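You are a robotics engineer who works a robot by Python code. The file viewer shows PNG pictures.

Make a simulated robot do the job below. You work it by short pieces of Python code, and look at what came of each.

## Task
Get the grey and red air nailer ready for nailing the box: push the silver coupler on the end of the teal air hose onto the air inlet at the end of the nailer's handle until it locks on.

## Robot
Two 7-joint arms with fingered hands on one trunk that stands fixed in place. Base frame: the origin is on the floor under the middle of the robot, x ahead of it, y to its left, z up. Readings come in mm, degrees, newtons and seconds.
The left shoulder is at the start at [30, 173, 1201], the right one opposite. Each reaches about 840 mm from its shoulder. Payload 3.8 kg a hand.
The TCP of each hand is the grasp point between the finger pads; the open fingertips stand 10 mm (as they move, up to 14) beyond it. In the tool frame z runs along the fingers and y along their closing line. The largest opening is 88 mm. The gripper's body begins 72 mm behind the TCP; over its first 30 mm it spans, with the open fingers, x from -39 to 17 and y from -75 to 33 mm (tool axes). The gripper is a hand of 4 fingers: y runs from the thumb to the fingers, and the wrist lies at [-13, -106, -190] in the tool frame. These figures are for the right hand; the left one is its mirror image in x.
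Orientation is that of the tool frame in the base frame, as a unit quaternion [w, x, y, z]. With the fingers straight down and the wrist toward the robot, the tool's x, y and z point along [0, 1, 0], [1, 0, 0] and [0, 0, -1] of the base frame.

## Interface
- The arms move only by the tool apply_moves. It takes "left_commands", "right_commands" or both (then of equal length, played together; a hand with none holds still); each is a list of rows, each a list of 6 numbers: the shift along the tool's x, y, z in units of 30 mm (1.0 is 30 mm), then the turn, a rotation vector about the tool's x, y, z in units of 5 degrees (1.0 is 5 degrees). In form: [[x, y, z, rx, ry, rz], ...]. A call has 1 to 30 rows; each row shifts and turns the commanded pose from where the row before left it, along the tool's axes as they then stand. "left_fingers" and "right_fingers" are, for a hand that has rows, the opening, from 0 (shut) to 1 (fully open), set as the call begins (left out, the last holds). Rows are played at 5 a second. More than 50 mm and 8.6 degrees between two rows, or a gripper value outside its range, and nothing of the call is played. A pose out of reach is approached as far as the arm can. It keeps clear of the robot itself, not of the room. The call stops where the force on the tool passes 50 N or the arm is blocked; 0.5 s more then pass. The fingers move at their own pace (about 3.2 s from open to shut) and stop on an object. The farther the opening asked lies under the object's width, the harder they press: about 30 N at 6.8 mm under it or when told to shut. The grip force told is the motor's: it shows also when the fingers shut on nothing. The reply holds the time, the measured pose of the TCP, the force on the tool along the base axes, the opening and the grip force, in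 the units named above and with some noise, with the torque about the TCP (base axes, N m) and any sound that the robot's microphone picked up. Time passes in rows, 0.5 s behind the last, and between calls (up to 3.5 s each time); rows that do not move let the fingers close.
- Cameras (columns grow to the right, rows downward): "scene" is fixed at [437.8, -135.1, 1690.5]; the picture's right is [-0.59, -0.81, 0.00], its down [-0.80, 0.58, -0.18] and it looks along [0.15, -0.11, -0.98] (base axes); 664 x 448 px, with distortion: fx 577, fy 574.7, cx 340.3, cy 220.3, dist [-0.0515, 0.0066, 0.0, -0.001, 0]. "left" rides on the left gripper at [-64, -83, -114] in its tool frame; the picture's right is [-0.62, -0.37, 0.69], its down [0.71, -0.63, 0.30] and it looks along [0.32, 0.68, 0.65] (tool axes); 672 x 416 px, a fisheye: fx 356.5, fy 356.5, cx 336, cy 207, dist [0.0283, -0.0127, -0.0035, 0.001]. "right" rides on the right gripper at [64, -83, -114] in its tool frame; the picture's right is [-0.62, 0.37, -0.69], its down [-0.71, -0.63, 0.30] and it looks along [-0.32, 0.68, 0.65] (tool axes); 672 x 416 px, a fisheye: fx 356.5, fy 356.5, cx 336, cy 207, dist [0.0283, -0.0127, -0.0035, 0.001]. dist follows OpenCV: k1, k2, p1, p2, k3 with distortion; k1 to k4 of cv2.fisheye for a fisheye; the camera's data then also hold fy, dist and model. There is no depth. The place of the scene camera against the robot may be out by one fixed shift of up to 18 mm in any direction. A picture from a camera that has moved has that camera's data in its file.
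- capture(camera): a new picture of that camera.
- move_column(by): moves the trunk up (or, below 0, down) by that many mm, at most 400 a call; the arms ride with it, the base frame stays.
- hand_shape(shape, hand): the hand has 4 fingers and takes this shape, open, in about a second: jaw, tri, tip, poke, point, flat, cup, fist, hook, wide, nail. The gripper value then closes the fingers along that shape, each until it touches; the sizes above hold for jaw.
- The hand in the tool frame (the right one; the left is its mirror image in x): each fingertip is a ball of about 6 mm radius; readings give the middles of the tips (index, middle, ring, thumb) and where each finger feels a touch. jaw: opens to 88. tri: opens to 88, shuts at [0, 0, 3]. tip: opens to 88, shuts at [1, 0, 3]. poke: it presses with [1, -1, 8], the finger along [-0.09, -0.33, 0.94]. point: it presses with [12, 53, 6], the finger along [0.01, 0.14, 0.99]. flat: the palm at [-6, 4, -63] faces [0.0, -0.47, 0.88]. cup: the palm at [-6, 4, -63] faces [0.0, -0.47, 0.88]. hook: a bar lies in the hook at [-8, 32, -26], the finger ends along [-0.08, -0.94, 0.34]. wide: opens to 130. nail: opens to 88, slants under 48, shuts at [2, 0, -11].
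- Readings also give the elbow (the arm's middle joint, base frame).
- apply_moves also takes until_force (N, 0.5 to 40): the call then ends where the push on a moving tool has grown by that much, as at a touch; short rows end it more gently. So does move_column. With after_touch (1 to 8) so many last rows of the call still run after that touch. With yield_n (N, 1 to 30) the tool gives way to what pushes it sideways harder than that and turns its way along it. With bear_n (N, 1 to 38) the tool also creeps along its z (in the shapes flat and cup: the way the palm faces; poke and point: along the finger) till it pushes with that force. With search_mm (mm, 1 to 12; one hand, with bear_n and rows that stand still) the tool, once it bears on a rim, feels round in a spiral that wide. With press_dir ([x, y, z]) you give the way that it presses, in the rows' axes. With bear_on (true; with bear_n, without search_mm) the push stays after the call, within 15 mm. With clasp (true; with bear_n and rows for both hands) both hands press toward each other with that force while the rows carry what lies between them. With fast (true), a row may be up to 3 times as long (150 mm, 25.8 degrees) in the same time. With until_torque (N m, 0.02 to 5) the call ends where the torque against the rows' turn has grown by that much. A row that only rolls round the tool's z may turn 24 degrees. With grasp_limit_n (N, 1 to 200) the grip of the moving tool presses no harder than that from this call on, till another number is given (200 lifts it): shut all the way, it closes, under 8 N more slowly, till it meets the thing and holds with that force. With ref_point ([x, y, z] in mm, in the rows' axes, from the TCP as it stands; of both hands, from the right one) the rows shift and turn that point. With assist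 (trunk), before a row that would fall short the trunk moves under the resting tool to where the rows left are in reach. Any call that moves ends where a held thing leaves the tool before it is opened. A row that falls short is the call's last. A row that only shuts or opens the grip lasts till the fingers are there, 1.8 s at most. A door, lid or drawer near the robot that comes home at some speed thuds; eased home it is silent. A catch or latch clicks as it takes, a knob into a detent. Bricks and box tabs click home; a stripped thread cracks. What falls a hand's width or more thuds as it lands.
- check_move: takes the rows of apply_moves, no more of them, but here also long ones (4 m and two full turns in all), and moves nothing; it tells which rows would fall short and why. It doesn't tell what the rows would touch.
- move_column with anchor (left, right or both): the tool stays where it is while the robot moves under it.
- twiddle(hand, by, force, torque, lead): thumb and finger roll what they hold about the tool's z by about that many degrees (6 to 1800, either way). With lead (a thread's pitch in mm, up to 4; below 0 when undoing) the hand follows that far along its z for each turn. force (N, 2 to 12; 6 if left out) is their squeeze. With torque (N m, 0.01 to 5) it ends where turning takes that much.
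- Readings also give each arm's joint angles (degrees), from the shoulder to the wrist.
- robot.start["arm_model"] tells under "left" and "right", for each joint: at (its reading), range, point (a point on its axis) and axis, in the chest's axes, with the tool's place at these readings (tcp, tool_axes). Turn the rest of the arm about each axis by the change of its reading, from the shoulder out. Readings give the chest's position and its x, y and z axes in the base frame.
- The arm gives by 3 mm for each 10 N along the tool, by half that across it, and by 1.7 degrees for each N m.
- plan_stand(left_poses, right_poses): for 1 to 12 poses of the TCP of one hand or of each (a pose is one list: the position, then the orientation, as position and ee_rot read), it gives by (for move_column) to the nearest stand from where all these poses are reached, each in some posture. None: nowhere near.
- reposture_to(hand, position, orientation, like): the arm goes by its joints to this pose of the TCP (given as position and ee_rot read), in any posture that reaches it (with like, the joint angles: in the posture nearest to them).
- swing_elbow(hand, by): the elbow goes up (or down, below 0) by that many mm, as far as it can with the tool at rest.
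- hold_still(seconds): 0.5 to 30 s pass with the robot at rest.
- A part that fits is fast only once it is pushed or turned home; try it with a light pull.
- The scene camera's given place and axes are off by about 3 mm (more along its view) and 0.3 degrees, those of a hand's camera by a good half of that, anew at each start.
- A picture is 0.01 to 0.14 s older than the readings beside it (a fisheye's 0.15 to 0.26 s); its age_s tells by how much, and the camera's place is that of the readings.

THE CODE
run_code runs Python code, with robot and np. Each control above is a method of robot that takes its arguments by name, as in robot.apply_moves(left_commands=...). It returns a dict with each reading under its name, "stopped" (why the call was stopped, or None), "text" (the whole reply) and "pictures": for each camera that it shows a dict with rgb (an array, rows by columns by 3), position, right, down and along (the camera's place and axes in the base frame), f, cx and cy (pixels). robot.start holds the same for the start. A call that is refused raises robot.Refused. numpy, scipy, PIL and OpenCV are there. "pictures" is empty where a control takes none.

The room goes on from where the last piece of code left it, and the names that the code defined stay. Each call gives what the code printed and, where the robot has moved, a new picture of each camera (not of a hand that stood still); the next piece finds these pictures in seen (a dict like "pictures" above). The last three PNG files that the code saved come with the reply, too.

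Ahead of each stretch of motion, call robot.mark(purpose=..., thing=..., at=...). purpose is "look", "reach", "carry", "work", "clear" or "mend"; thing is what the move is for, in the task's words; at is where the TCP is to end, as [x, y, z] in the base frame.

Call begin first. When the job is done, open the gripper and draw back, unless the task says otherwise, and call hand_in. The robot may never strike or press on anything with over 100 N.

Request:
begin()

```text
The code runs in /workdir/runs/start0.
time: 0.0
left_position: [564.5, 3.6, 1038.5]
left_ee_rot: [-0.001, 0.707, 0.707, 0.0]
left_wrist_force: [0.4, -0.3, 0.5]
left_torque: [-0.01, 0.0, 0.0]
left_gripper_width: 87.5
left_gripper_force: 0.2
left_shape: jaw
left_fingertips: [[-4.9, 48.8, 2.1], [8.8, 49.7, 3.3], [22.8, 49.7, -0.4], [0.6, -49.9, 0.7]]
left_joint angles: [-51.5, 56.9, -45.0, 98.9, 22.8, 7.8, 3.0]
left_elbow: [228.3, 34.7, 1417.4]
right_position: [323.4, -348.9, 1034.5]
right_ee_rot: [0.0, 0.707, 0.707, -0.001]
right_wrist_force: [-0.3, -0.2, 0.3]
right_torque: [0.0, -0.01, 0.03]
right_gripper_width: 87.5
right_gripper_force: 0.1
right_shape: jaw
right_fingertips: [[5.2, 49.1, 2.0], [-8.7, 50.0, 3.2], [-23.2, 50.4, 0.0], [-0.4, -49.5, 0.6]]
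right_joint angles: [76.2, 5.9, 35.5, 142.8, -47.8, -11.0, 1.3]
right_elbow: [67.2, -334.7, 1480.0]
trunk travel left (down, up): [-208.0, 382.0]
chest position: [0.0, 0.2, 1200.5]
chest axes: [[1.0, -0.0002, -0.0002], [0.0002, 1.0, 0.0001], [0.0002, -0.0001, 1.0]]
at 0 s; pictures: scene, right, left
```

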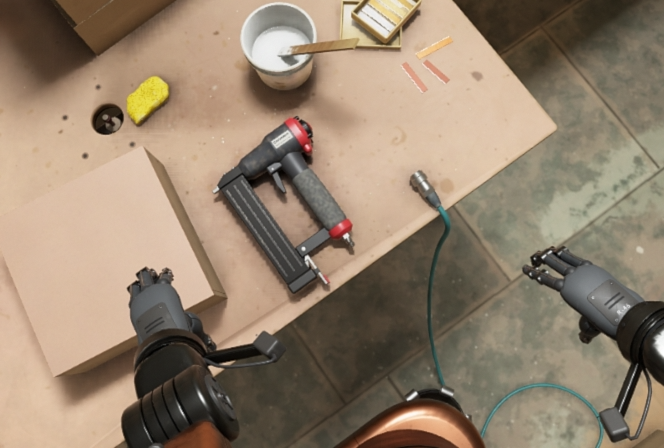

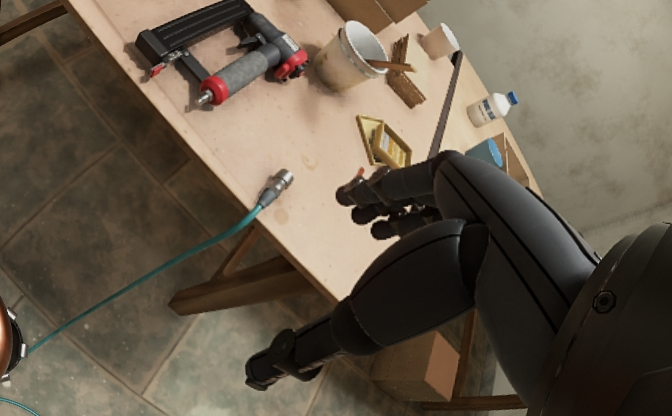

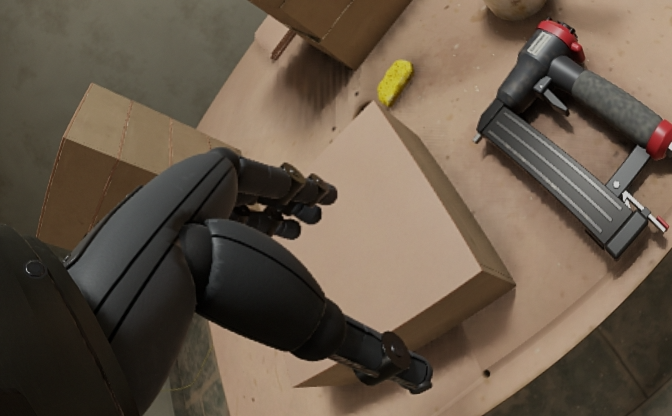

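```python
import numpy as np, cv2, os
from PIL import Image
S=robot.start
print(S.keys())
for k,p in S['pictures'].items():
    print(k,{a:(b if a!='rgb' else b.shape) for a,b in p.items()})
print(S['arm_model'])
def crop(p,box,name,s=6):
    im=Image.fromarray(p['rgb'] if isinstance(p,dict) else p).crop(box)
    im=im.resize((im.width*s,im.height*s),Image.BICUBIC); im.save(name)
P0=S['pictures']
crop(P0['scene'],(200,100,470,310),'a.png',5)
crop(P0['right'],(120,0,340,230),'b.png',5)
crop(P0['left'],(460,0,672,270),'c.png',4)
print(os.getcwd())
```

```text
dict_keys(['stopped', 'text', 'time', 'left_position', 'left_ee_rot', 'left_wrist_force', 'left_torque', 'left_gripper_width', 'left_gripper_force', 'left_shape', 'left_fingertips', 'left_joint angles', 'left_elbow', 'right_position', 'right_ee_rot', 'right_wrist_force', 'right_torque', 'right_gripper_width', 'right_gripper_force', 'right_shape', 'right_fingertips', 'right_joint angles', 'right_elbow', 'trunk travel left (down, up)', 'chest position', 'chest axes', 'pictures', 'arm_model'])
scene {'position': array([ 437.8, -135.1, 1690.5]), 'right': array([-0.5852, -0.8109,  0.    ]), 'down': array([-0.7973,  0.5754, -0.1823]), 'along': array([ 0.1478, -0.1067, -0.9832]), 'f': 577.0, 'cx': 340.3, 'cy': 220.3, 'fy': 574.7, 'dist': array([-0.0515,  0.0066,  0.    , -0.001 ,  0.    ]), 'model': 'radial', 'age_s': 0.055, 'rgb': (448, 664, 3)}
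right {'position': array([ 240.1, -283.9, 1147.8]), 'right': array([ 0.3683, -0.6203,  0.6925]), 'down': array([-0.6294, -0.7146, -0.3054]), 'along': array([ 0.6844, -0.3233, -0.6536]), 'f': 356.5, 'cx': 336.0, 'cy': 207.0, 'fy': 356.5, 'dist': array([ 0.0283, -0.0127, -0.0035,  0.001 ]), 'model': 'fisheye', 'age_s': 0.216, 'rgb': (416, 672, 3)}
left {'position': array([ 480.3,  -62.2, 1152.9]), 'right': array([-0.3704, -0.6195, -0.6921]), 'down': array([-0.6297,  0.7153, -0.3033]), 'along': array([ 0.6829,  0.3235, -0.655 ]), 'f': 356.5, 'cx': 336.0, 'cy': 207.0, 'fy': 356.5, 'dist': array([ 0.0283, -0.0127, -0.0035,  0.001 ]), 'model': 'fisheye', 'age_s': 0.225, 'rgb': (416, 672, 3)}
{'left': {'at': [-51.53, 56.85, -45.0, 98.95, 22.75, 7.75, 3.02], 'range': [[-129.0, 129.0], [-84.0, 118.0], [-147.0, 147.0], [2.0, 147.0], [-164.0, 164.0], [-115.0, 115.0], [-172.0, 172.0]], 'point': [[29.8, 119.4, -148.3], [29.7, 173.6, 0.2], [80.1, 132.2, 71.7], [225.8, 32.9, 217.0], [315.4, 16.9, 171.9], [457.8, 15.5, 28.1], [499.9, 15.5, -27.8]], 'axis': [[-0.0002, 0.343, 0.9393], [0.783, 0.5843, -0.2132], [-0.5207, 0.4282, -0.7386], [0.313, 0.9006, 0.3015], [-0.7037, 0.0067, 0.7105], [0.042, 0.9986, 0.0321], [-0.6015, -0.0004, 0.7989]], 'slides': [False, False, False, False, False, False, False], 'tcp': [563.7, 3.0, -161.8], 'tool_axes': [[-0.0002, 1.0, 0.0004], [1.0, 0.0002, -0.0004], [-0.0004, 0.0004, -1.0]]}, 'right': {'at': [76.21, 5.93, 35.46, 142.76, -47.77, -11.0, 1.31], 'range': [[-129.0, 129.0], [-84.0, 118.0], [-147.0, 147.0], [2.0, 147.0], [-164.0, 164.0], [-115.0, 115.0], [-172.0, 172.0]], 'point': [[29.8, -119.1, -148.3], [29.7, -173.3, 0.3], [32.1, -215.4, 87.3], [64.4, -334.2, 279.8], [128.1, -360.4, 205.0], [216.8, -361.4, 23.1], [258.9, -361.4, -32.8]], 'axis': [[0.0002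, 0.3428, -0.9394], [0.9712, 0.2238, 0.0819], [0.0244, -0.4352, 0.9], [0.6535, 0.6882, 0.3151], [0.4384, -0.0048, -0.8988], [-0.0177, 0.9997, -0.014], [0.6018, -0.0005, -0.7987]], 'slides': [False, False, False, False, False, False, False], 'tcp': [322.7, -348.9, -166.7], 'tool_axes': [[0.0006, 1.0, -0.0002], [1.0, -0.0006, 0.0], [0.0, -0.0002, -1.0]]}}
/workdir/runs/start0
at 0 s; pictures: a.png, b.png, c.png
```

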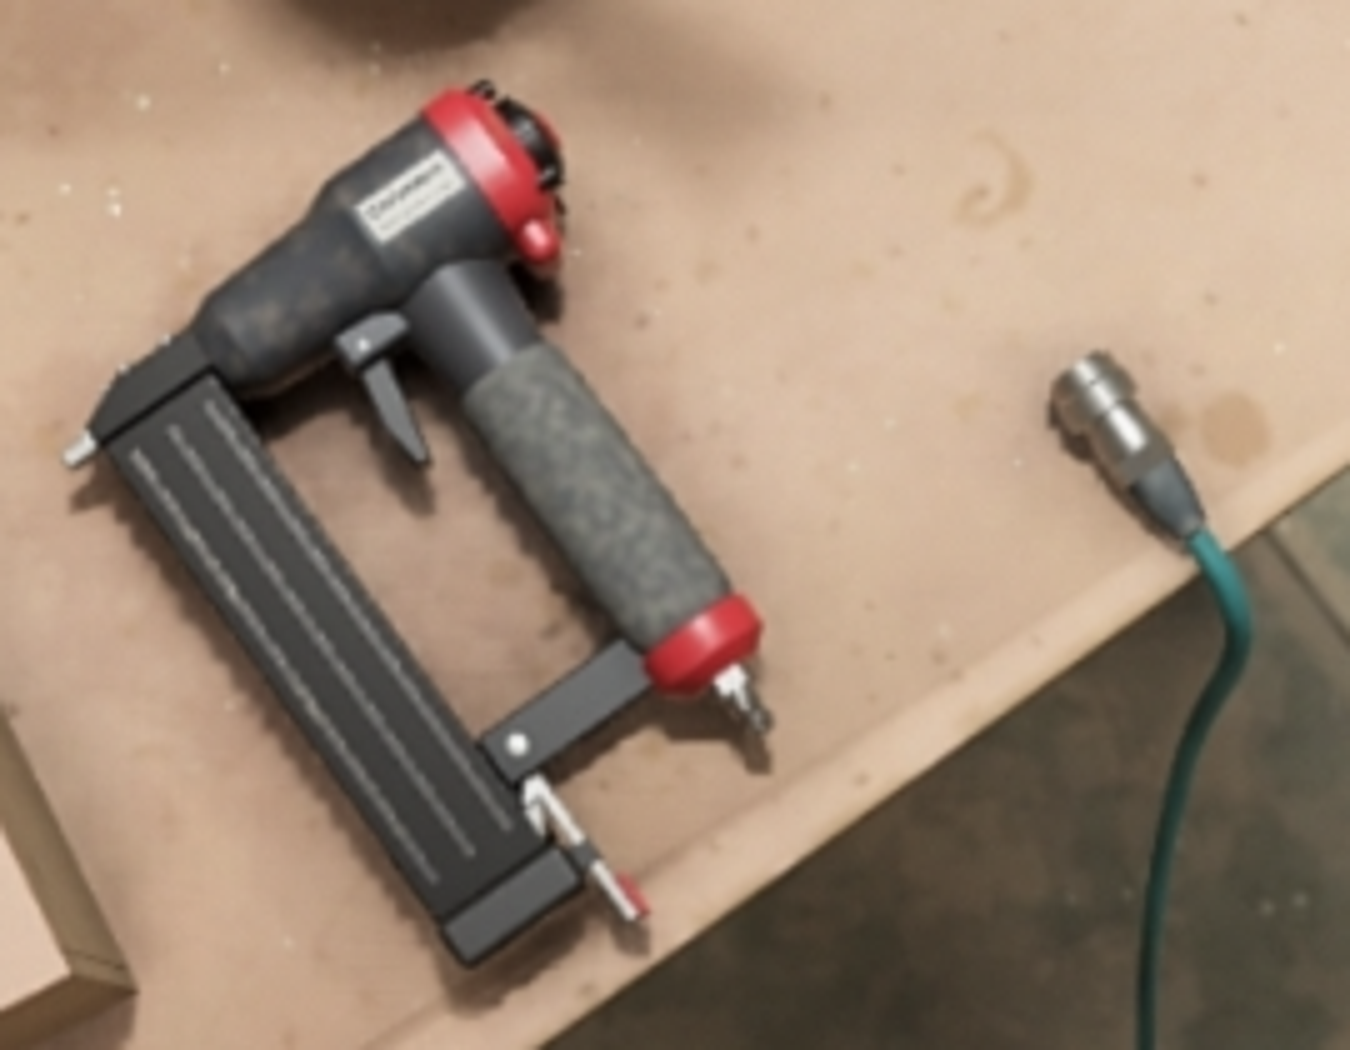

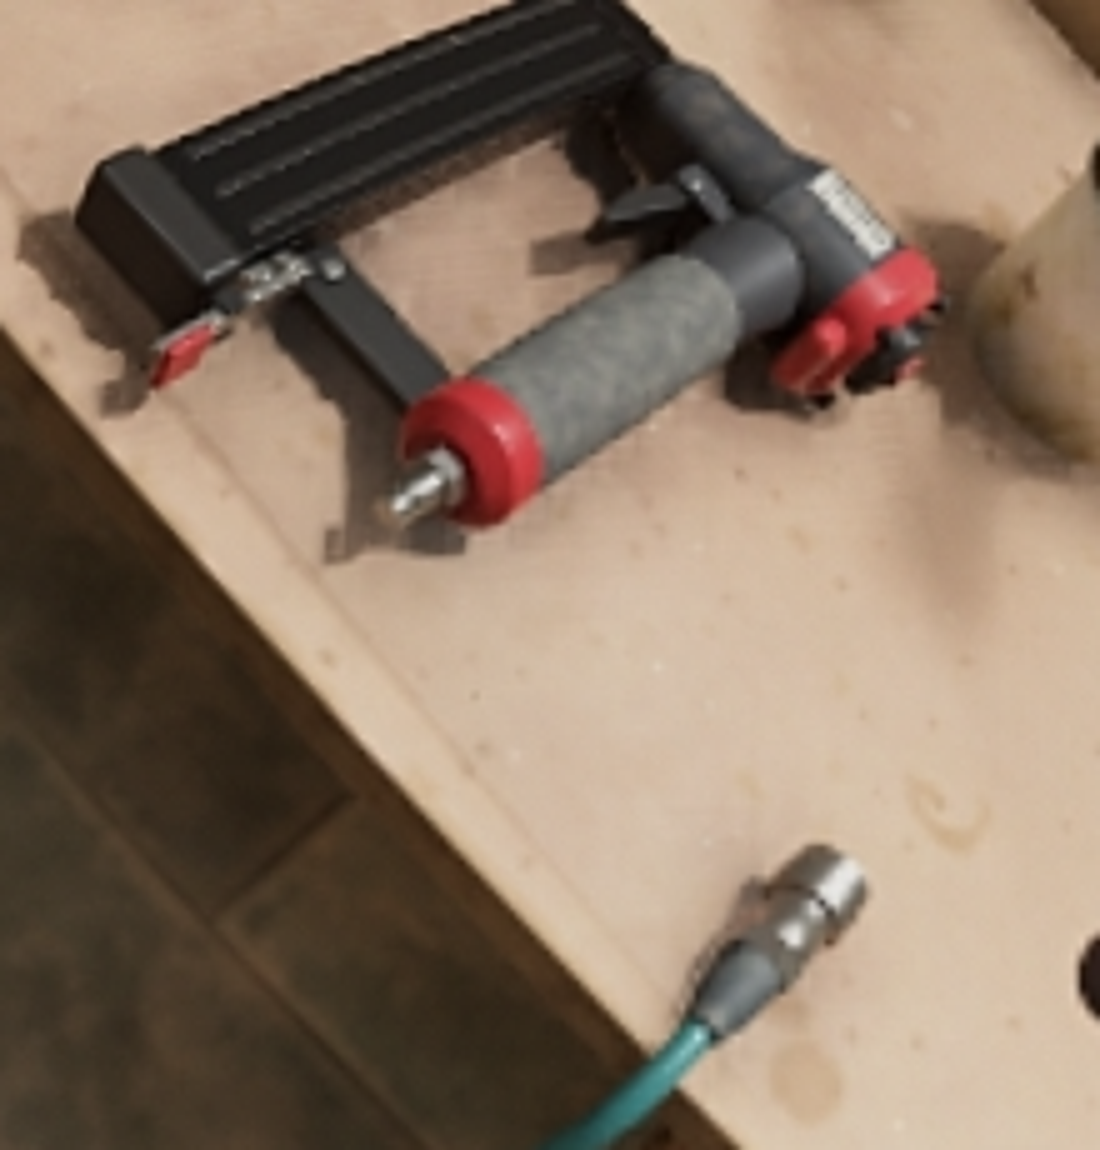

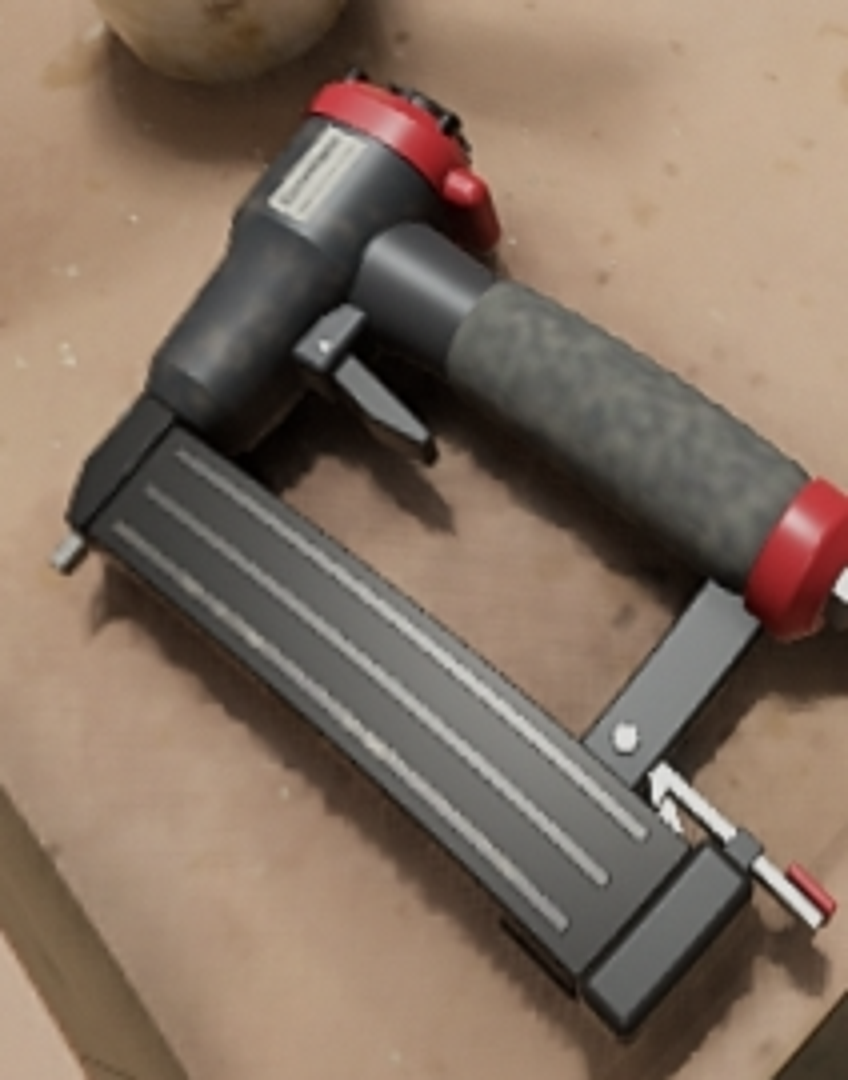

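```python
from scipy.spatial.transform import Rotation as Rot
def K(p): return np.array([[p['f'],0,p['cx']],[0,p['fy'],p['cy']],[0,0,1.]])
def CR(p):
    M=np.array([p['right'],p['down'],p['along']],float).T
    u,s,v=np.linalg.svd(M); return u@v
def ray(p,uv):
    a=np.array([[uv]],float)
    if p['model']=='fisheye': n=cv2.fisheye.undistortPoints(a,K(p),np.array(p['dist'],float))[0,0]
    else: n=cv2.undistortPoints(a,K(p),np.array(p['dist'],float))[0,0]
    d=CR(p)@np.array([n[0],n[1],1]); return np.array(p['position'],float),d/np.linalg.norm(d)
def proj(p,X):
    X=np.atleast_2d(np.array(X,float)); c=(X-p['position'])@CR(p)
    if p['model']=='fisheye':
        r=np.hypot(c[:,0],c[:,1]); th=np.arctan2(r,c[:,2]); k=p['dist']
        td=th*(1+k[0]*th**2+k[1]*th**4+k[2]*th**6+k[3]*th**8)
        return np.stack([p['cx']+p['f']*td*c[:,0]/r,p['cy']+p['fy']*td*c[:,1]/r],1)
    return cv2.projectPoints(c,np.zeros(3),np.zeros(3),K(p),np.array(p['dist'],float))[0][:,0]
def tri(obs):
    A=np.zeros((3,3));b=np.zeros(3);rs=[ray(p,uv) for p,uv in obs]
    for o,d in rs:
        M=np.eye(3)-np.outer(d,d);A+=M;b+=M@o
    X=np.linalg.solve(A,b)
    return X.round(1),[round(float(np.linalg.norm(np.cross(X-o,d))),1) for o,d in rs]
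def onz(p,uv,z):
    o,d=ray(p,uv); return (o+d*(z-o[2])/d[2]).round(1)
def un(box,s): return lambda u,v:(box[0]+(u+.5)/s-.5,box[1]+(v+.5)/s-.5)
a=un((200,100),5);b=un((120,0),5);c=un((460,0),4)
sc,ri,le=P0['scene'],P0['right'],P0['left']
pts={'screw':(a(517,743),b(334,268),c(626,738)),
'trigpin':(a(364,345),b(694,178),c(325,346)),
'latch red':(a(632,893),b(183,356),c(812,892)),
'label':(a(410,196),b(850,215),c(318,174)),
'trigtip':(a(424,462),b(606,218),c(430,447)),
'inlet tip':(a(762,722),b(390,513),None),
'inlet base':(a(726,672),b(450,472),None),
'coup front':(a(1078,368),b(838,860),None),
'coup rear':(a(1194,535),b(703,1025),None)}
for k,(x,y,z) in pts.items():
    print(k,'S-R',tri([(sc,x),(ri,y)]),end=' ')
    if z: print('R-L',tri([(ri,y),(le,z)]),'S-L',tri([(sc,x),(le,z)]))
    else: print()
print('stain',tri([(sc,a(1233,428)),(ri,b(806,1082))]))
print('ring',tri([(sc,a(985,190)),(ri,b(940,805))]))
print('spot',tri([(sc,a(862,778)),(ri,b(330,657))]))
print('tablecorner', [onz(sc,(556,129),z) for z in (800,820)])
```

```text
screw S-R (array([ 567. , -157.4,  814.8]), [1.0, 1.0]) R-L (array([ 577.7, -152.9,  804.2]), [0.9, 0.9]) S-L (array([ 573.7, -156.1,  803.9]), [5.3, 5.3])
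trigpin S-R (array([ 694.2, -188.3,  827.6]), [3.2, 3.2]) R-L (array([ 705.1, -184.5,  821.1]), [2.5, 2.5]) S-L (array([ 698.3, -187.3,  829. ]), [5.2, 5.2])
latch red S-R (array([ 508.9, -159.5,  817.1]), [0.6, 0.6]) R-L (array([ 518.3, -155.4,  806.3]), [1.0, 1.0]) S-L (array([ 515.8, -160.2,  793.2]), [4.6, 4.6])
label S-R (array([ 720.5, -226.2,  844.3]), [2.5, 2.5]) R-L (array([ 731.9, -223.6,  838.4]), [2.2, 2.2]) S-L (array([ 723.9, -224.7,  846.5]), [5.0, 5.0])
trigtip S-R (array([ 654.4, -184. ,  822.7]), [1.5, 1.5]) R-L (array([ 665.8, -180.2,  813.7]), [0.6, 0.6]) S-L (array([ 659.5, -182.1,  819.1]), [5.0, 5.0])
inlet tip S-R (array([ 528.2, -221.2,  814.4]), [1.9, 1.9]) 
inlet base S-R (array([ 547. , -221.6,  819.2]), [1.2, 1.2]) 
coup front S-R (array([ 561.1, -364.5,  817.9]), [4.2, 4.2]) 
coup rear S-R (array([ 498.1, -364.8,  809.6]), [2.9, 2.9]) 
stain (array([ 519.6, -399.2,  796.6]), [3.4, 3.4])
ring (array([ 629.8, -382.7,  795.2]), [3.9, 3.9])
spot (array([ 497.5, -238. ,  799.4]), [1.4, 1.4])
tablecorner [array([ 488.9, -606.5,  800. ]), array([ 487.8, -595.9,  820. ])]
at 0 s; pictures: none, as the robot has not moved
```

```python
def cap(cam,n=6):
    ps=[robot.capture(camera=cam) for _ in range(n)]
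    p=dict(ps[-1]['pictures'][cam]); p['rgb']=np.mean([q['pictures'][cam]['rgb'].astype(float) for q in ps],0).round().astype(np.uint8)
    return p
r=robot.capture(camera='scene'); print(r.keys(), r['text'])
A0={k:cap(k) for k in ('scene','right','left')}
def ortho(p,z,xr=(460,860),yr=(-520,-20),res=0.5):
    xs=np.arange(xr[1],xr[0],-res); ys=np.arange(yr[1],yr[0],-res)
    X,Y=np.meshgrid(xs,ys,indexing='ij')
    uv=proj(p,np.stack([X.ravel(),Y.ravel(),np.full(X.size,z)],1)).reshape(X.shape+(2,)).astype(np.float32)
    return cv2.remap(p['rgb'],uv[...,0],uv[...,1],cv2.INTER_CUBIC)
for k in A0: Image.fromarray(ortho(A0[k],785)).save(k+'_o.png')
```

```text
dict_keys(['stopped', 'text', 'taken', 'pictures']) taken
at 0 s; pictures: scene_o.png, right_o.png, left_o.png
```

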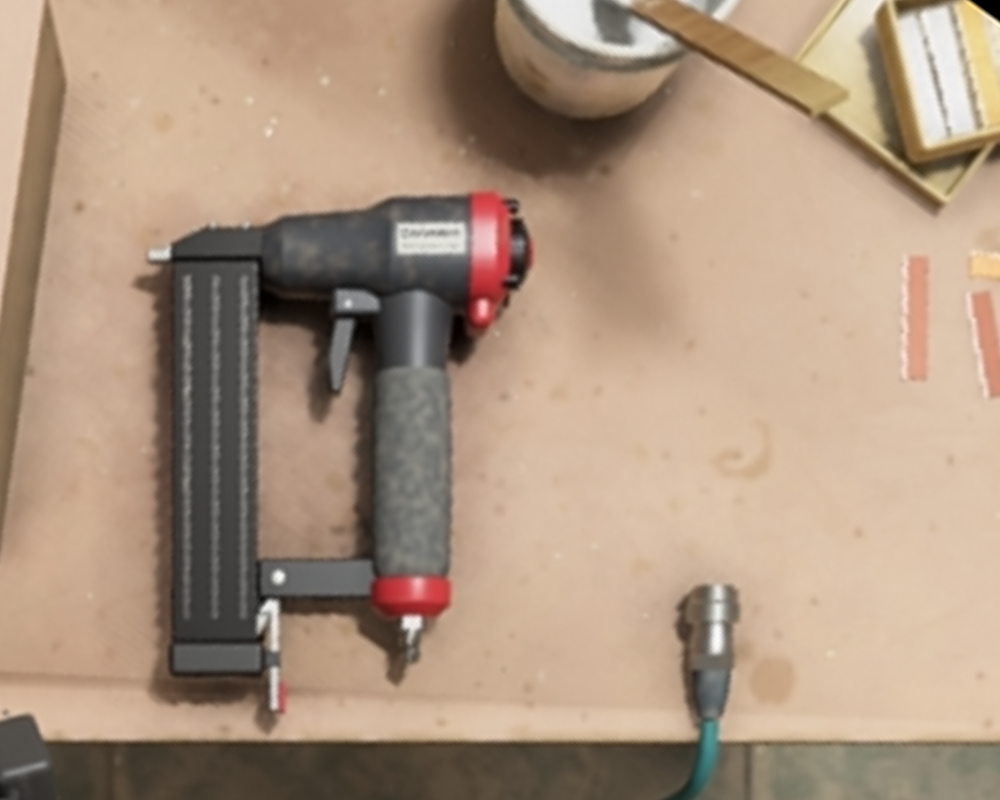

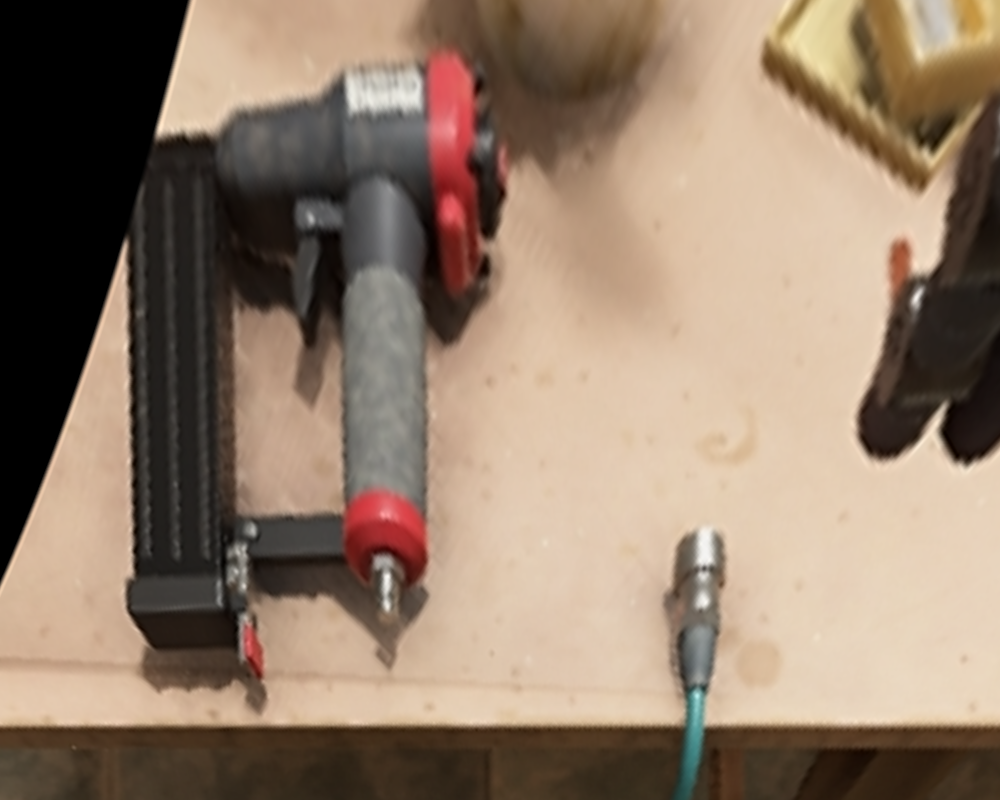

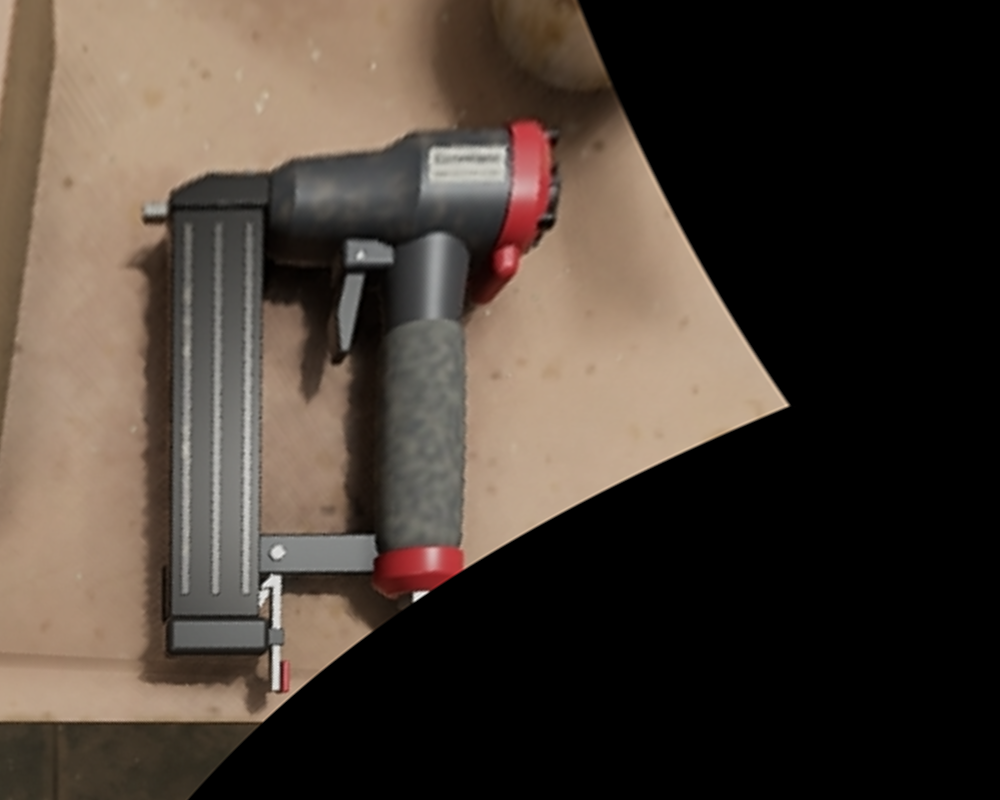

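```python
SOFF=np.array([10.5,6.,0])
def fixs(p):
    q=dict(p); q['position']=np.array([437.8,-135.1,1690.5])+SOFF; return q
scf=fixs(A0['scene'])
print('box top corners',tri([(scf,(214,294)),(le,(484,268))]),tri([(scf,(143,146)),(le,(374,100))]),'foot',tri([(scf,(227,298)),(le,(515,285))]))
def q2R(q): return Rot.from_quat([q[1],q[2],q[3],q[0]]).as_matrix()
def R2q(R):
    q=Rot.from_matrix(R).as_quat(); return [float(q[3]),float(q[0]),float(q[1]),float(q[2])]
def rx(a): return Rot.from_euler('x',a,degrees=True).as_matrix()
def ry(a): return Rot.from_euler('y',a,degrees=True).as_matrix()
def rz(a): return Rot.from_euler('z',a,degrees=True).as_matrix()
RL0=np.array([[1,0,0],[0,-1,0],[0,0,-1.]]).T
RR0=np.array([[-1,0,0],[0,1,0],[0,0,-1.]]).T
for x in (615,630):
  for pit in (10,15,20,25,30):
    for roll in (0,15):
        R=rx(-roll)@ry(-pit)@RL0
        w=np.array([x,-217,808])+R@[13,-106,-190]
        r=robot.plan_stand(left_poses=[[x,-217,808]+R2q(R)])
        print(x,pit,roll,R[:,2].round(2),w.round(),r.get('by'),r['text'][:100])
for pit in (0,10,20):
    R=ry(-pit)@RR0
    r=robot.plan_stand(right_poses=[[542,-368,798]+R2q(R),[490,-217,805]+R2q(R),[525,-217,805]+R2q(R)])
    print(pit,r['text'])
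```

```text
box top corners (array([588. , -13.3, 881.5]), [0.9, 0.9]) (array([826.2, -48.1, 889.7]), [0.2, 0.2]) foot (array([586.9, -12.1, 788.9]), [0.1, 0.1])
615 10 0 [ 0.17  0.   -0.98] [ 595. -111.  997.] None by: None
615 10 15 [ 0.17 -0.25 -0.95] [595. -66. 963.] None by: None
615 15 0 [ 0.26  0.   -0.97] [ 578. -111.  995.] None by: None
615 15 15 [ 0.26 -0.25 -0.93] [578. -66. 961.] None by: None
615 20 0 [ 0.34  0.   -0.94] [ 562. -111.  991.] None by: None
615 20 15 [ 0.34 -0.24 -0.91] [562. -67. 957.] -200.0 by: -200.0
615 25 0 [ 0.42  0.   -0.91] [ 546. -111.  986.] -200.0 by: -200.0
615 25 15 [ 0.42 -0.23 -0.88] [546. -69. 952.] -200.0 by: -200.0
615 30 0 [ 0.5   0.   -0.87] [ 531. -111.  979.] -200.0 by: -200.0
615 30 15 [ 0.5  -0.22 -0.84] [531. -70. 946.] -200.0 by: -200.0
630 10 0 [ 0.17  0.   -0.98] [ 610. -111.  997.] None by: None
630 10 15 [ 0.17 -0.25 -0.95] [610. -66. 963.] None by: None
630 15 0 [ 0.26  0.   -0.97] [ 593. -111.  995.] None by: None
630 15 15 [ 0.26 -0.25 -0.93] [593. -66. 961.] None by: None
630 20 0 [ 0.34  0.   -0.94] [ 577. -111.  991.] None by: None
630 20 15 [ 0.34 -0.24 -0.91] [577. -67. 957.] None by: None
630 25 0 [ 0.42  0.   -0.91] [ 561. -111.  986.] None by: None
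630 25 15 [ 0.42 -0.23 -0.88] [561. -69. 952.] -200.0 by: -200.0
630 30 0 [ 0.5   0.   -0.87] [ 546. -111.  979.] -200.0 by: -200.0
630 30 15 [ 0.5  -0.22 -0.84] [546. -70. 946.] -200.0 by: -200.0
0 by: None
10 by: -200.0
20 by: -200.0
at 0 s; pictures: scene
```

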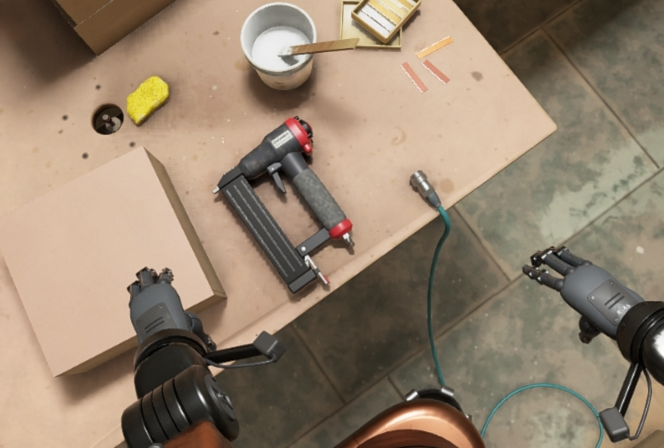

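```python
from scipy.optimize import least_squares
AM=S['arm_model']
def fk(h,q,cz=1200.5,full=False):
    m=AM[h];R=np.eye(3);t=np.zeros(3);pts=[]
    for i in range(7):
        p=np.array(m['point'][i]);ax=np.array(m['axis'][i]);ax=ax/np.linalg.norm(ax)
        pts.append(R@p+t+[0,0,cz])
        Ri=cv2.Rodrigues(ax*np.radians(q[i]-m['at'][i]))[0]
        t=t+R@(p-Ri@p);R=R@Ri
    P=R@np.array(m['tcp'])+t+[0,0,cz];RR=R@np.array(m['tool_axes']).T
    return (P,RR,np.array(pts)) if full else (P,RR)
def ik(h,P,R,cz,q0=None,w=0.02):
    m=AM[h];lo,hi=np.array(m['range']).T
    q0=np.clip(np.array(m['at'] if q0 is None else q0,float),lo+1.1,hi-1.1)
    def f(q):
        p,r=fk(h,q,cz);return np.r_[p-P,200*cv2.Rodrigues(r@R.T)[0].ravel(),w*(q-q0)]
    s=least_squares(f,q0,bounds=(lo+1,hi-1));return s.x,np.linalg.norm(s.fun[:6])
for h in AM:
    p=np.array(AM[h]['point']);print(h,np.linalg.norm(p[3]-p[1]),np.linalg.norm(p[5]-p[3]))
for cz in (1100,1000):
  for pit in (0,10,20,30):
    R=ry(-pit)@RR0
    for P in ([542,-368,798],[490,-217,805],[525,-217,805]):
        q,e=ik('right',np.array(P),R,cz);print('R',cz,pit,P,q.round(),round(e,1),fk('right',q,cz,True)[2][3].round())
for pit,roll in ((20,0),(20,15),(25,0),(25,15),(30,0),(30,15)):
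    R=rx(-roll)@ry(-pit)@RL0
    q,e=ik('left',np.array([625,-217,808]),R,1000);print('L',pit,roll,q.round(),round(e,1),fk('left',q,1000,True)[2][3].round())
```

```text
left 324.4286362206641 299.6831159741903
right 324.36576576451466 299.76739315676076
R 1100 0 [542, -368, 798] [  43.   80.   50.   33.  -34.   84. -111.] 0.1 [ 282. -374. 1063.]
R 1100 0 [490, -217, 805] [ 51.  69.  52.  84. -40.  54. -85.] 0.0 [ 244. -416. 1116.]
R 1100 0 [525, -217, 805] [ 46.  72.  51.  73. -38.  59. -87.] 0.0 [ 267. -394. 1104.]
R 1100 10 [542, -368, 798] [  53.   75.   54.   53.  -35.   69. -112.] 0.1 [ 241. -418. 1079.]
R 1100 10 [490, -217, 805] [ 57.  67.  54.  94. -45.  43. -86.] 0.0 [ 221. -435. 1119.]
R 1100 10 [525, -217, 805] [ 52.  70.  54.  84. -43.  47. -89.] 0.0 [ 244. -417. 1108.]
R 1100 20 [542, -368, 798] [  61.   74.   59.   65.  -38.   58. -116.] 0.1 [ 207. -444. 1078.]
R 1100 20 [490, -217, 805] [ 62.  67.  56. 101. -52.  33. -87.] 0.0 [ 198. -450. 1116.]
R 1100 20 [525, -217, 805] [ 58.  69.  56.  93. -49.  37. -90.] 0.0 [ 220. -436. 1105.]
R 1100 30 [542, -368, 798] [  34.   57.   -6.   74. -133.  -52.    8.] 0.0 [ 268. -379. 1180.]
R 1100 30 [490, -217, 805] [  33.   48.    9.  108. -117.  -24.  -11.] 0.0 [ 254. -369. 1230.]
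R 1100 30 [525, -217, 805] [  28.   51.    5.  100. -120.  -28.   -3.] 0.0 [ 273. -349. 1223.]
R 1000 0 [542, -368, 798] [  45.   69.   53.   42.  -32.   88. -103.] 0.1 [ 269. -391. 1024.]
R 1000 0 [490, -217, 805] [ 51.  58.  58.  88. -34.  60. -80.] 0.0 [ 230. -417. 1076.]
R 1000 0 [525, -217, 805] [ 46.  62.  56.  77. -34.  65. -82.] 0.0 [ 255. -398. 1063.]
R 1000 10 [542, -368, 798] [  54.   64.   58.   58.  -32.   74. -106.] 0.1 [ 230. -426. 1038.]
R 1000 10 [490, -217, 805] [ 58.  56.  61.  97. -38.  50. -83.] 0.0 [ 205. -434. 1081.]
R 1000 10 [525, -217, 805] [ 52.  59.  60.  87. -38.  53. -84.] 0.0 [ 230. -419. 1069.]
R 1000 20 [542, -368, 798] [  62.   63.   63.   70.  -34.   63. -110.] 0.0 [ 196. -449. 1038.]
R 1000 20 [490, -217, 805] [ 64.  56.  65. 105. -44.  39. -84.] 0.0 [ 181. -449. 1079.]
R 1000 20 [525, -217, 805] [ 58.  59.  63.  96. -43.  43. -86.] 0.0 [ 207. -437. 1068.]
R 1000 30 [542, -368, 798] [  33.   44.   -3.   79. -140.  -55.   18.] 0.0 [ 240. -372. 1147.]
R 1000 30 [490, -217, 805] [  28.   33.    8.  112. -129.  -29.    9.] 0.0 [ 213. -347. 1204.]
R 1000 30 [525, -217, 805] [ 64.  59.  66. 104. -50.  32. -87.] 0.0 [ 184. -452. 1061.]
L 20 0 [-28.  83.  -7.  35.  23.  40. -86.] 0.0 [ 318.   35. 1054.]
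L 20 15 [-43.  93. -67.  48. -65. -61.  62.] 0.0 [ 287.  -21. 1037.]
L 25 0 [-26.  79.   2.  46.  13.  29. -86.] 0.0 [ 320.   50. 1075.]
L 25 15 [-45.  90. -59.  56. -65. -55.  52.] 0.0 [ 279.  -27. 1057.]
L 30 0 [-23.  76.   8.  54.   1.  20. -82.] 0.0 [ 323.   65. 1086.]
L 30 15 [-46.  86. -52.  62. -63. -49.  40.] 0.0 [ 274.  -26. 1075.]
at 0 s; pictures: none, as the robot has not moved
```

```python
last=S
def pose(h,r=None):
    r=r or last; return np.array(r[h+'_position'],float),q2R(r[h+'_ee_rot'])
def rows_from(poses):
    out=[]
    for (p0,R0),(p1,R1) in zip(poses[:-1],poses[1:]):
        out.append([float(v) for v in np.r_[R0.T@(p1-p0)/30,np.degrees(Rot.from_matrix(R0.T@R1).as_rotvec())/5]])
    return out
def ease(n):
    t=np.linspace(0,1,n+1); return 0.5*t+0.5*(3*t**2-2*t**3)
def line(a,b,n):
    rv=Rot.from_matrix(a[1].T@b[1]).as_rotvec()
    return [(a[0]+(np.array(b[0])-a[0])*s,a[1]@Rot.from_rotvec(rv*s).as_matrix()) for s in ease(n)]
RL=rx(-10)@ry(-25)@RL0
RRg=rz(-2)@ry(-15)@RR0
Lr=rows_from(line(pose('left'),(np.array([612,-210,1025.]),RL),16))
Rr=rows_from(line(pose('right'),(np.array([528,-368,1005.]),RRg),16))
print(np.abs(Lr).max(0),np.abs(Rr).max(0))
print(robot.check_move(left_commands=Lr,right_commands=Rr)['text'])
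```

```text
[0.4379835  0.4899536  0.09638947 0.42448109 0.18337629 1.33972267] [0.42696241 0.43600393 0.15987299 0.18129724 0.18567393 1.36193614]
every row is in reach
left fingertips at the last pose, as now bent (base frame): [[608.0, -260.0, 1030.0], [621.0, -260.0, 1035.0], [632.0, -258.0, 1044.0], [612.0, -162.0, 1016.0]]
right fingertips at the last pose, as now bent (base frame): [[525.0, -319.0, 1001.0], [539.0, -319.0, 1004.0], [552.0, -319.0, 1011.0], [526.0, -418.0, 1004.0]]
at 0 s; pictures: scene
```

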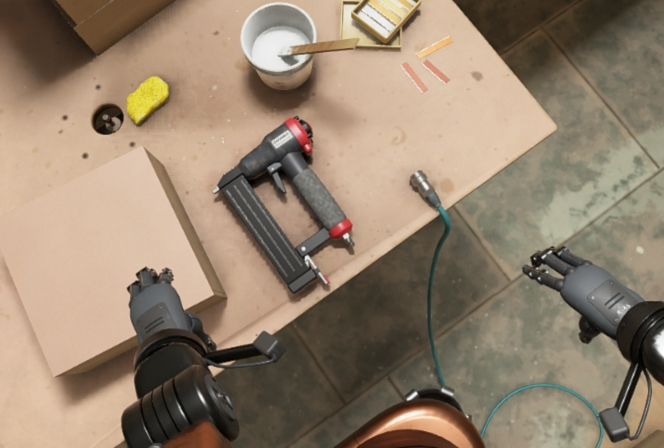

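```python
def show(r,hs=('left','right')):
    global last; last=r
    print(r['text'])
robot.mark(purpose='reach',thing='silver coupler (right hand) and nailer handle (left hand)',at=[528,-368,1005])
r=robot.hand_shape(shape='tri',hand='right'); print(r['right_fingertips'])
r=robot.apply_moves(left_commands=Lr,right_commands=Rr,left_fingers=0.72,right_fingers=0.5); show(r)
A1={k:cap(k) for k in ('scene','right','left')}; r1=r
```

```text
[[7.1, 49.8, 2.1], [-6.8, 50.3, 3.1], [-21.1, -5.6, -41.4], [-0.4, -49.5, 0.6]]
time: 4.7
left_position: [610.5, -211.4, 1025.4]
left_ee_rot: [0.086, 0.972, 0.021, 0.216]
left_wrist_force: [0.0, 1.1, -0.6]
left_torque: [0.0, 0.0, 0.01]
left_gripper_width: 64.5
left_gripper_force: 0.1
left_shape: jaw
left_fingertips: [[-5.4, 38.0, 3.4], [9.0, 38.2, 2.8], [23.7, 38.6, 0.7], [1.0, -37.7, 3.6]]
left_joint angles: [-6.1, 76.7, 37.5, 62.0, -34.6, 20.2, -63.0]
left_elbow: [344.5, 137.5, 1263.6]
right_position: [527.4, -366.5, 1003.8]
right_ee_rot: [0.132, 0.02, 0.991, -0.001]
right_wrist_force: [0.1, 0.0, 0.1]
right_torque: [-0.03, 0.01, 0.01]
right_gripper_width: 43.4
right_gripper_force: 0.1
right_shape: tri
right_fingertips: [[7.5, 27.7, 3.0], [-7.5, 27.2, 3.5], [-21.0, -6.7, -45.8], [0.5, -29.3, 2.1]]
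right_joint angles: [28.0, 46.3, -7.1, 71.4, -149.4, -63.9, 37.8]
right_elbow: [257.1, -358.1, 1345.0]
left joints allow a turn about the tool's z of: [30.0, -80.0]
right joints allow a turn about the tool's z of: [70.0, -230.0]
trunk travel left (down, up): [-208.0, 382.0]
chest position: [0.1, 0.2, 1200.4]
chest axes: [[1.0, 0.0, -0.0004], [0.0, 1.0, 0.0002], [0.0004, -0.0002, 1.0]]
at 5 s; pictures: scene, right, left
```

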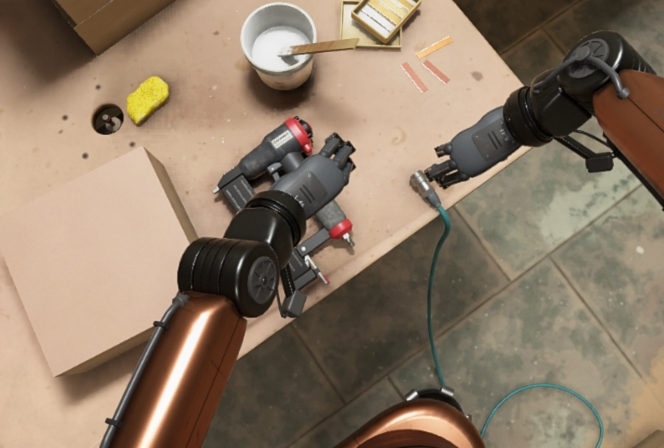

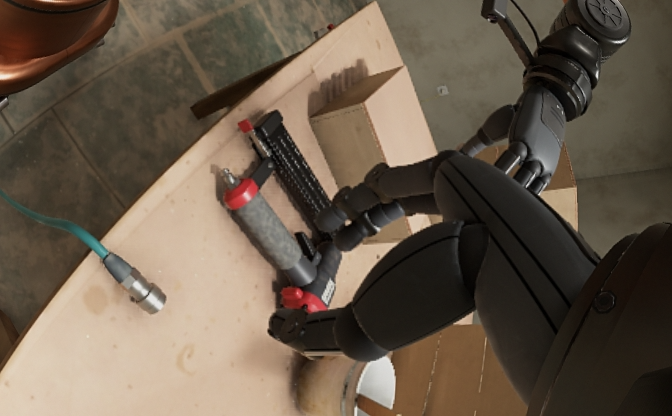

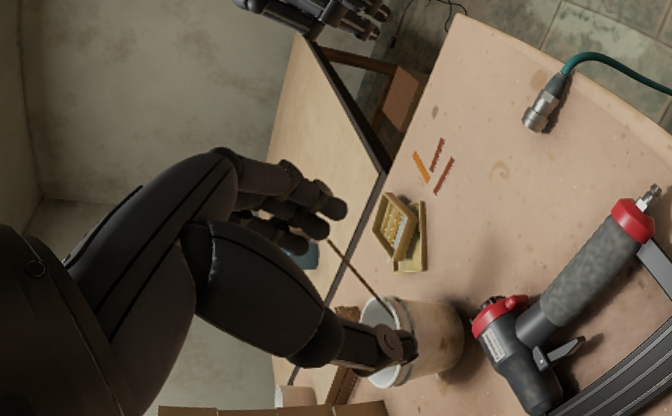

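```python
robot.mark(purpose='reach',thing='silver coupler (right hand) and nailer handle (left hand)',at=[528,-367,864])
r=robot.move_column(by=-140); show(r); r2=r
A2={k:cap(k) for k in ('scene','right','left')}
for k in ('right','left'): Image.fromarray(ortho(A2[k],785)).save(k+'_o.png')
```

```text
time: 6.8
left_position: [610.2, -210.1, 887.1]
left_ee_rot: [0.086, 0.972, 0.021, 0.216]
left_wrist_force: [0.3, -0.2, -0.1]
left_torque: [-0.01, -0.03, 0.0]
left_gripper_width: 64.5
left_gripper_force: 0.1
left_shape: jaw
left_fingertips: [[-5.4, 38.0, 3.4], [9.0, 38.2, 2.8], [23.7, 38.6, 0.7], [1.0, -37.7, 3.6]]
left_joint angles: [-6.1, 76.3, 37.3, 62.3, -34.2, 20.1, -63.1]
left_elbow: [345.2, 140.0, 1125.2]
right_position: [528.7, -367.1, 864.1]
right_ee_rot: [0.134, 0.02, 0.991, -0.001]
right_wrist_force: [-0.4, -0.3, 0.1]
right_torque: [-0.01, 0.01, -0.02]
right_gripper_width: 43.4
right_gripper_force: 0.1
right_shape: tri
right_fingertips: [[7.5, 27.7, 3.0], [-7.5, 27.2, 3.5], [-21.0, -6.7, -45.8], [0.5, -29.3, 2.1]]
right_joint angles: [27.8, 46.1, -7.2, 71.4, -149.3, -64.0, 37.9]
right_elbow: [256.1, -358.2, 1202.8]
trunk travel left (down, up): [-68.0, 522.0]
chest position: [0.9, -1.0, 1059.5]
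chest axes: [[1.0, 0.0, -0.0003], [0.0, 1.0, 0.0001], [0.0003, -0.0001, 1.0]]
at 7 s; pictures: scene, right, left, right_o.png, left_o.png
```

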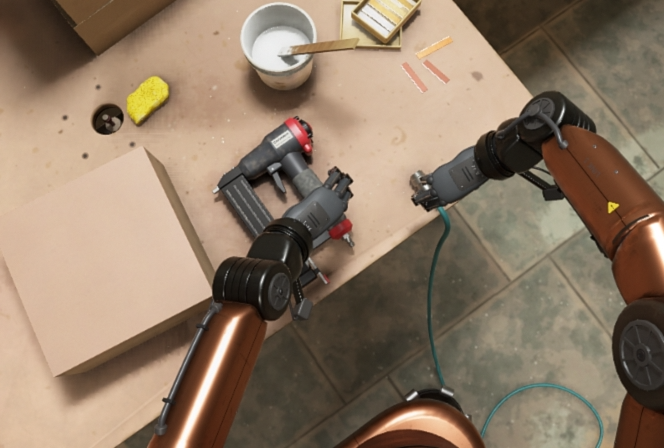

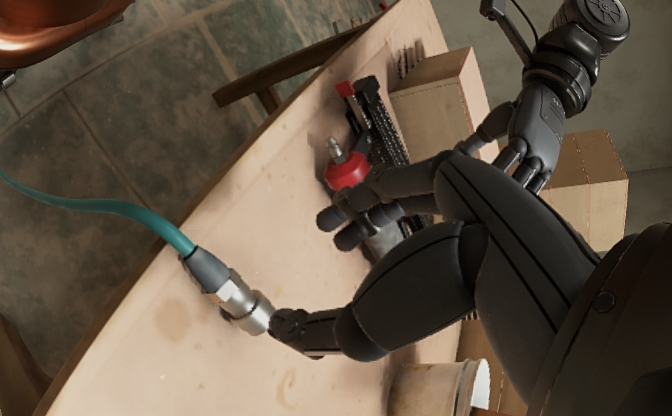

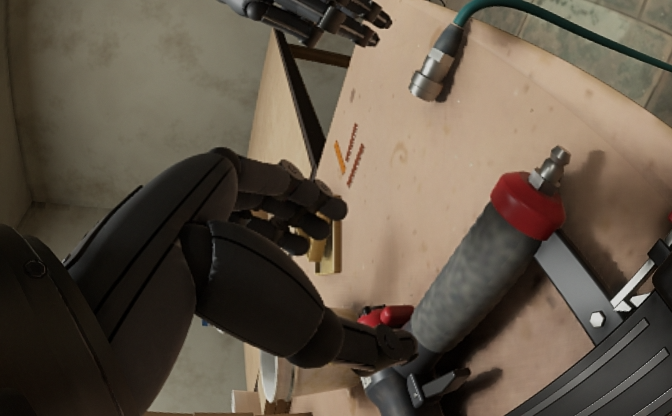

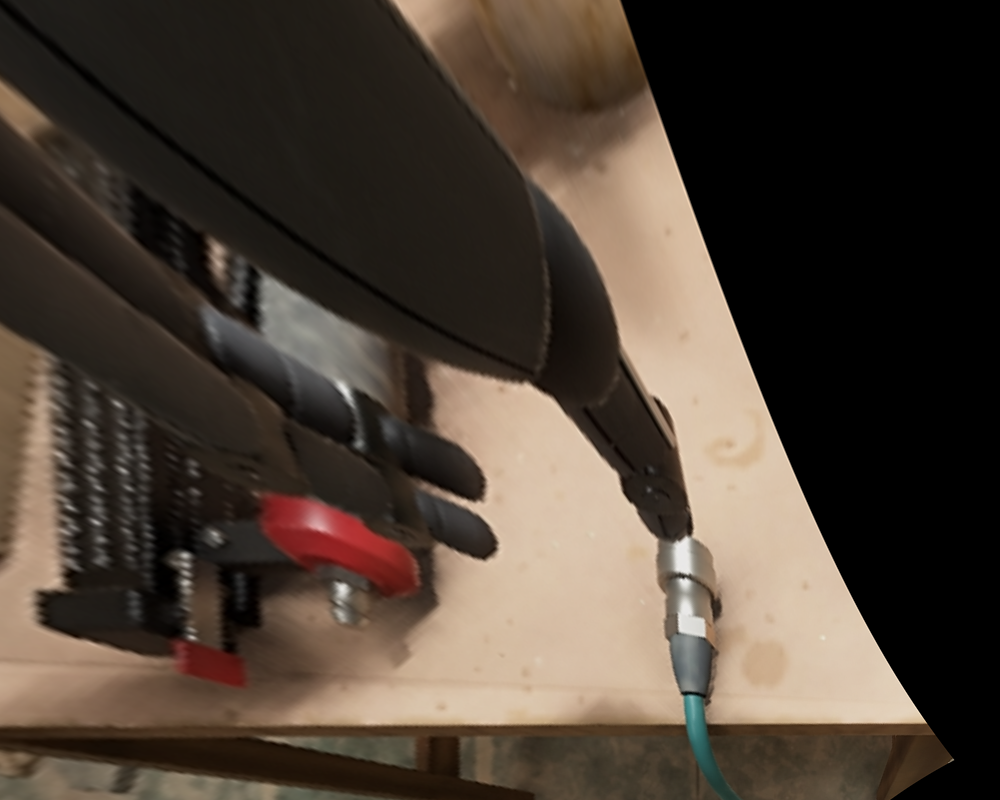

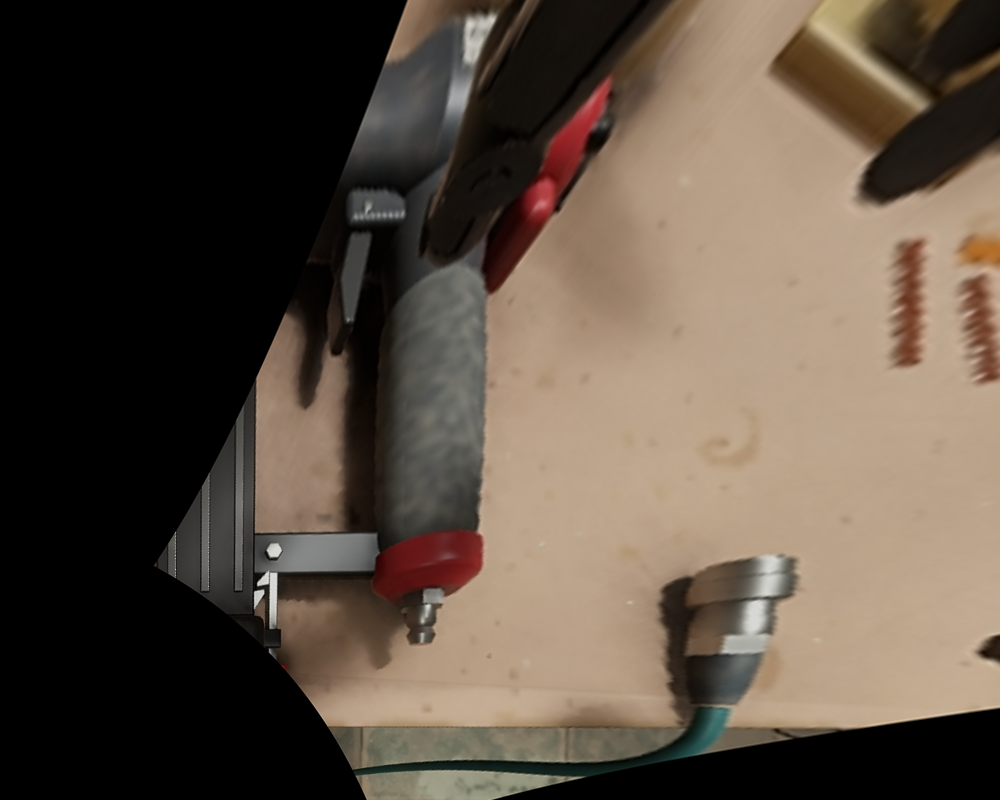

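```python
for i in range(4):
    p=robot.capture(camera='left')['pictures']['left'];print(p['position'],p['along'])
views={'S':fixs(A0['scene']),'R0':A0['right'],'L0':A0['left'],'R1':A1['right'],'L1':A1['left'],'R2':A2['right'],'L2':A2['left']}
def hp(im):
    g=np.log(im.astype(np.float32)[...,2]+im[...,1]+10); return cv2.GaussianBlur(g,(0,0),2)-cv2.GaussianBlur(g,(0,0),10)
O={k:ortho(v,785) for k,v in views.items()}
H={k:hp(v) for k,v in O.items()}
vis=lambda h:np.clip(128+h*2000,0,255).astype(np.uint8)[300:760,350:950]
Image.fromarray(np.vstack([np.hstack([vis(H[k]) for k in ks]) for ks in (('S','R1','R2'),('R0','L1','L2'))])).save('a.png')
crop(A2['right'],(160,220,300,350),'b.png',7)
crop(A2['left'],(390,10,600,250),'c.png',5)
```

```text
[ 501.3 -115.2  946.2] [ 0.5739 -0.7515 -0.3253]
[ 501.3 -115.2  946.2] [ 0.5739 -0.7515 -0.3253]
[ 501.3 -115.2  946.2] [ 0.5739 -0.7515 -0.3253]
[ 501.3 -115.2  946.2] [ 0.5739 -0.7515 -0.3253]
at 7 s; pictures: a.png, b.png, c.png
```

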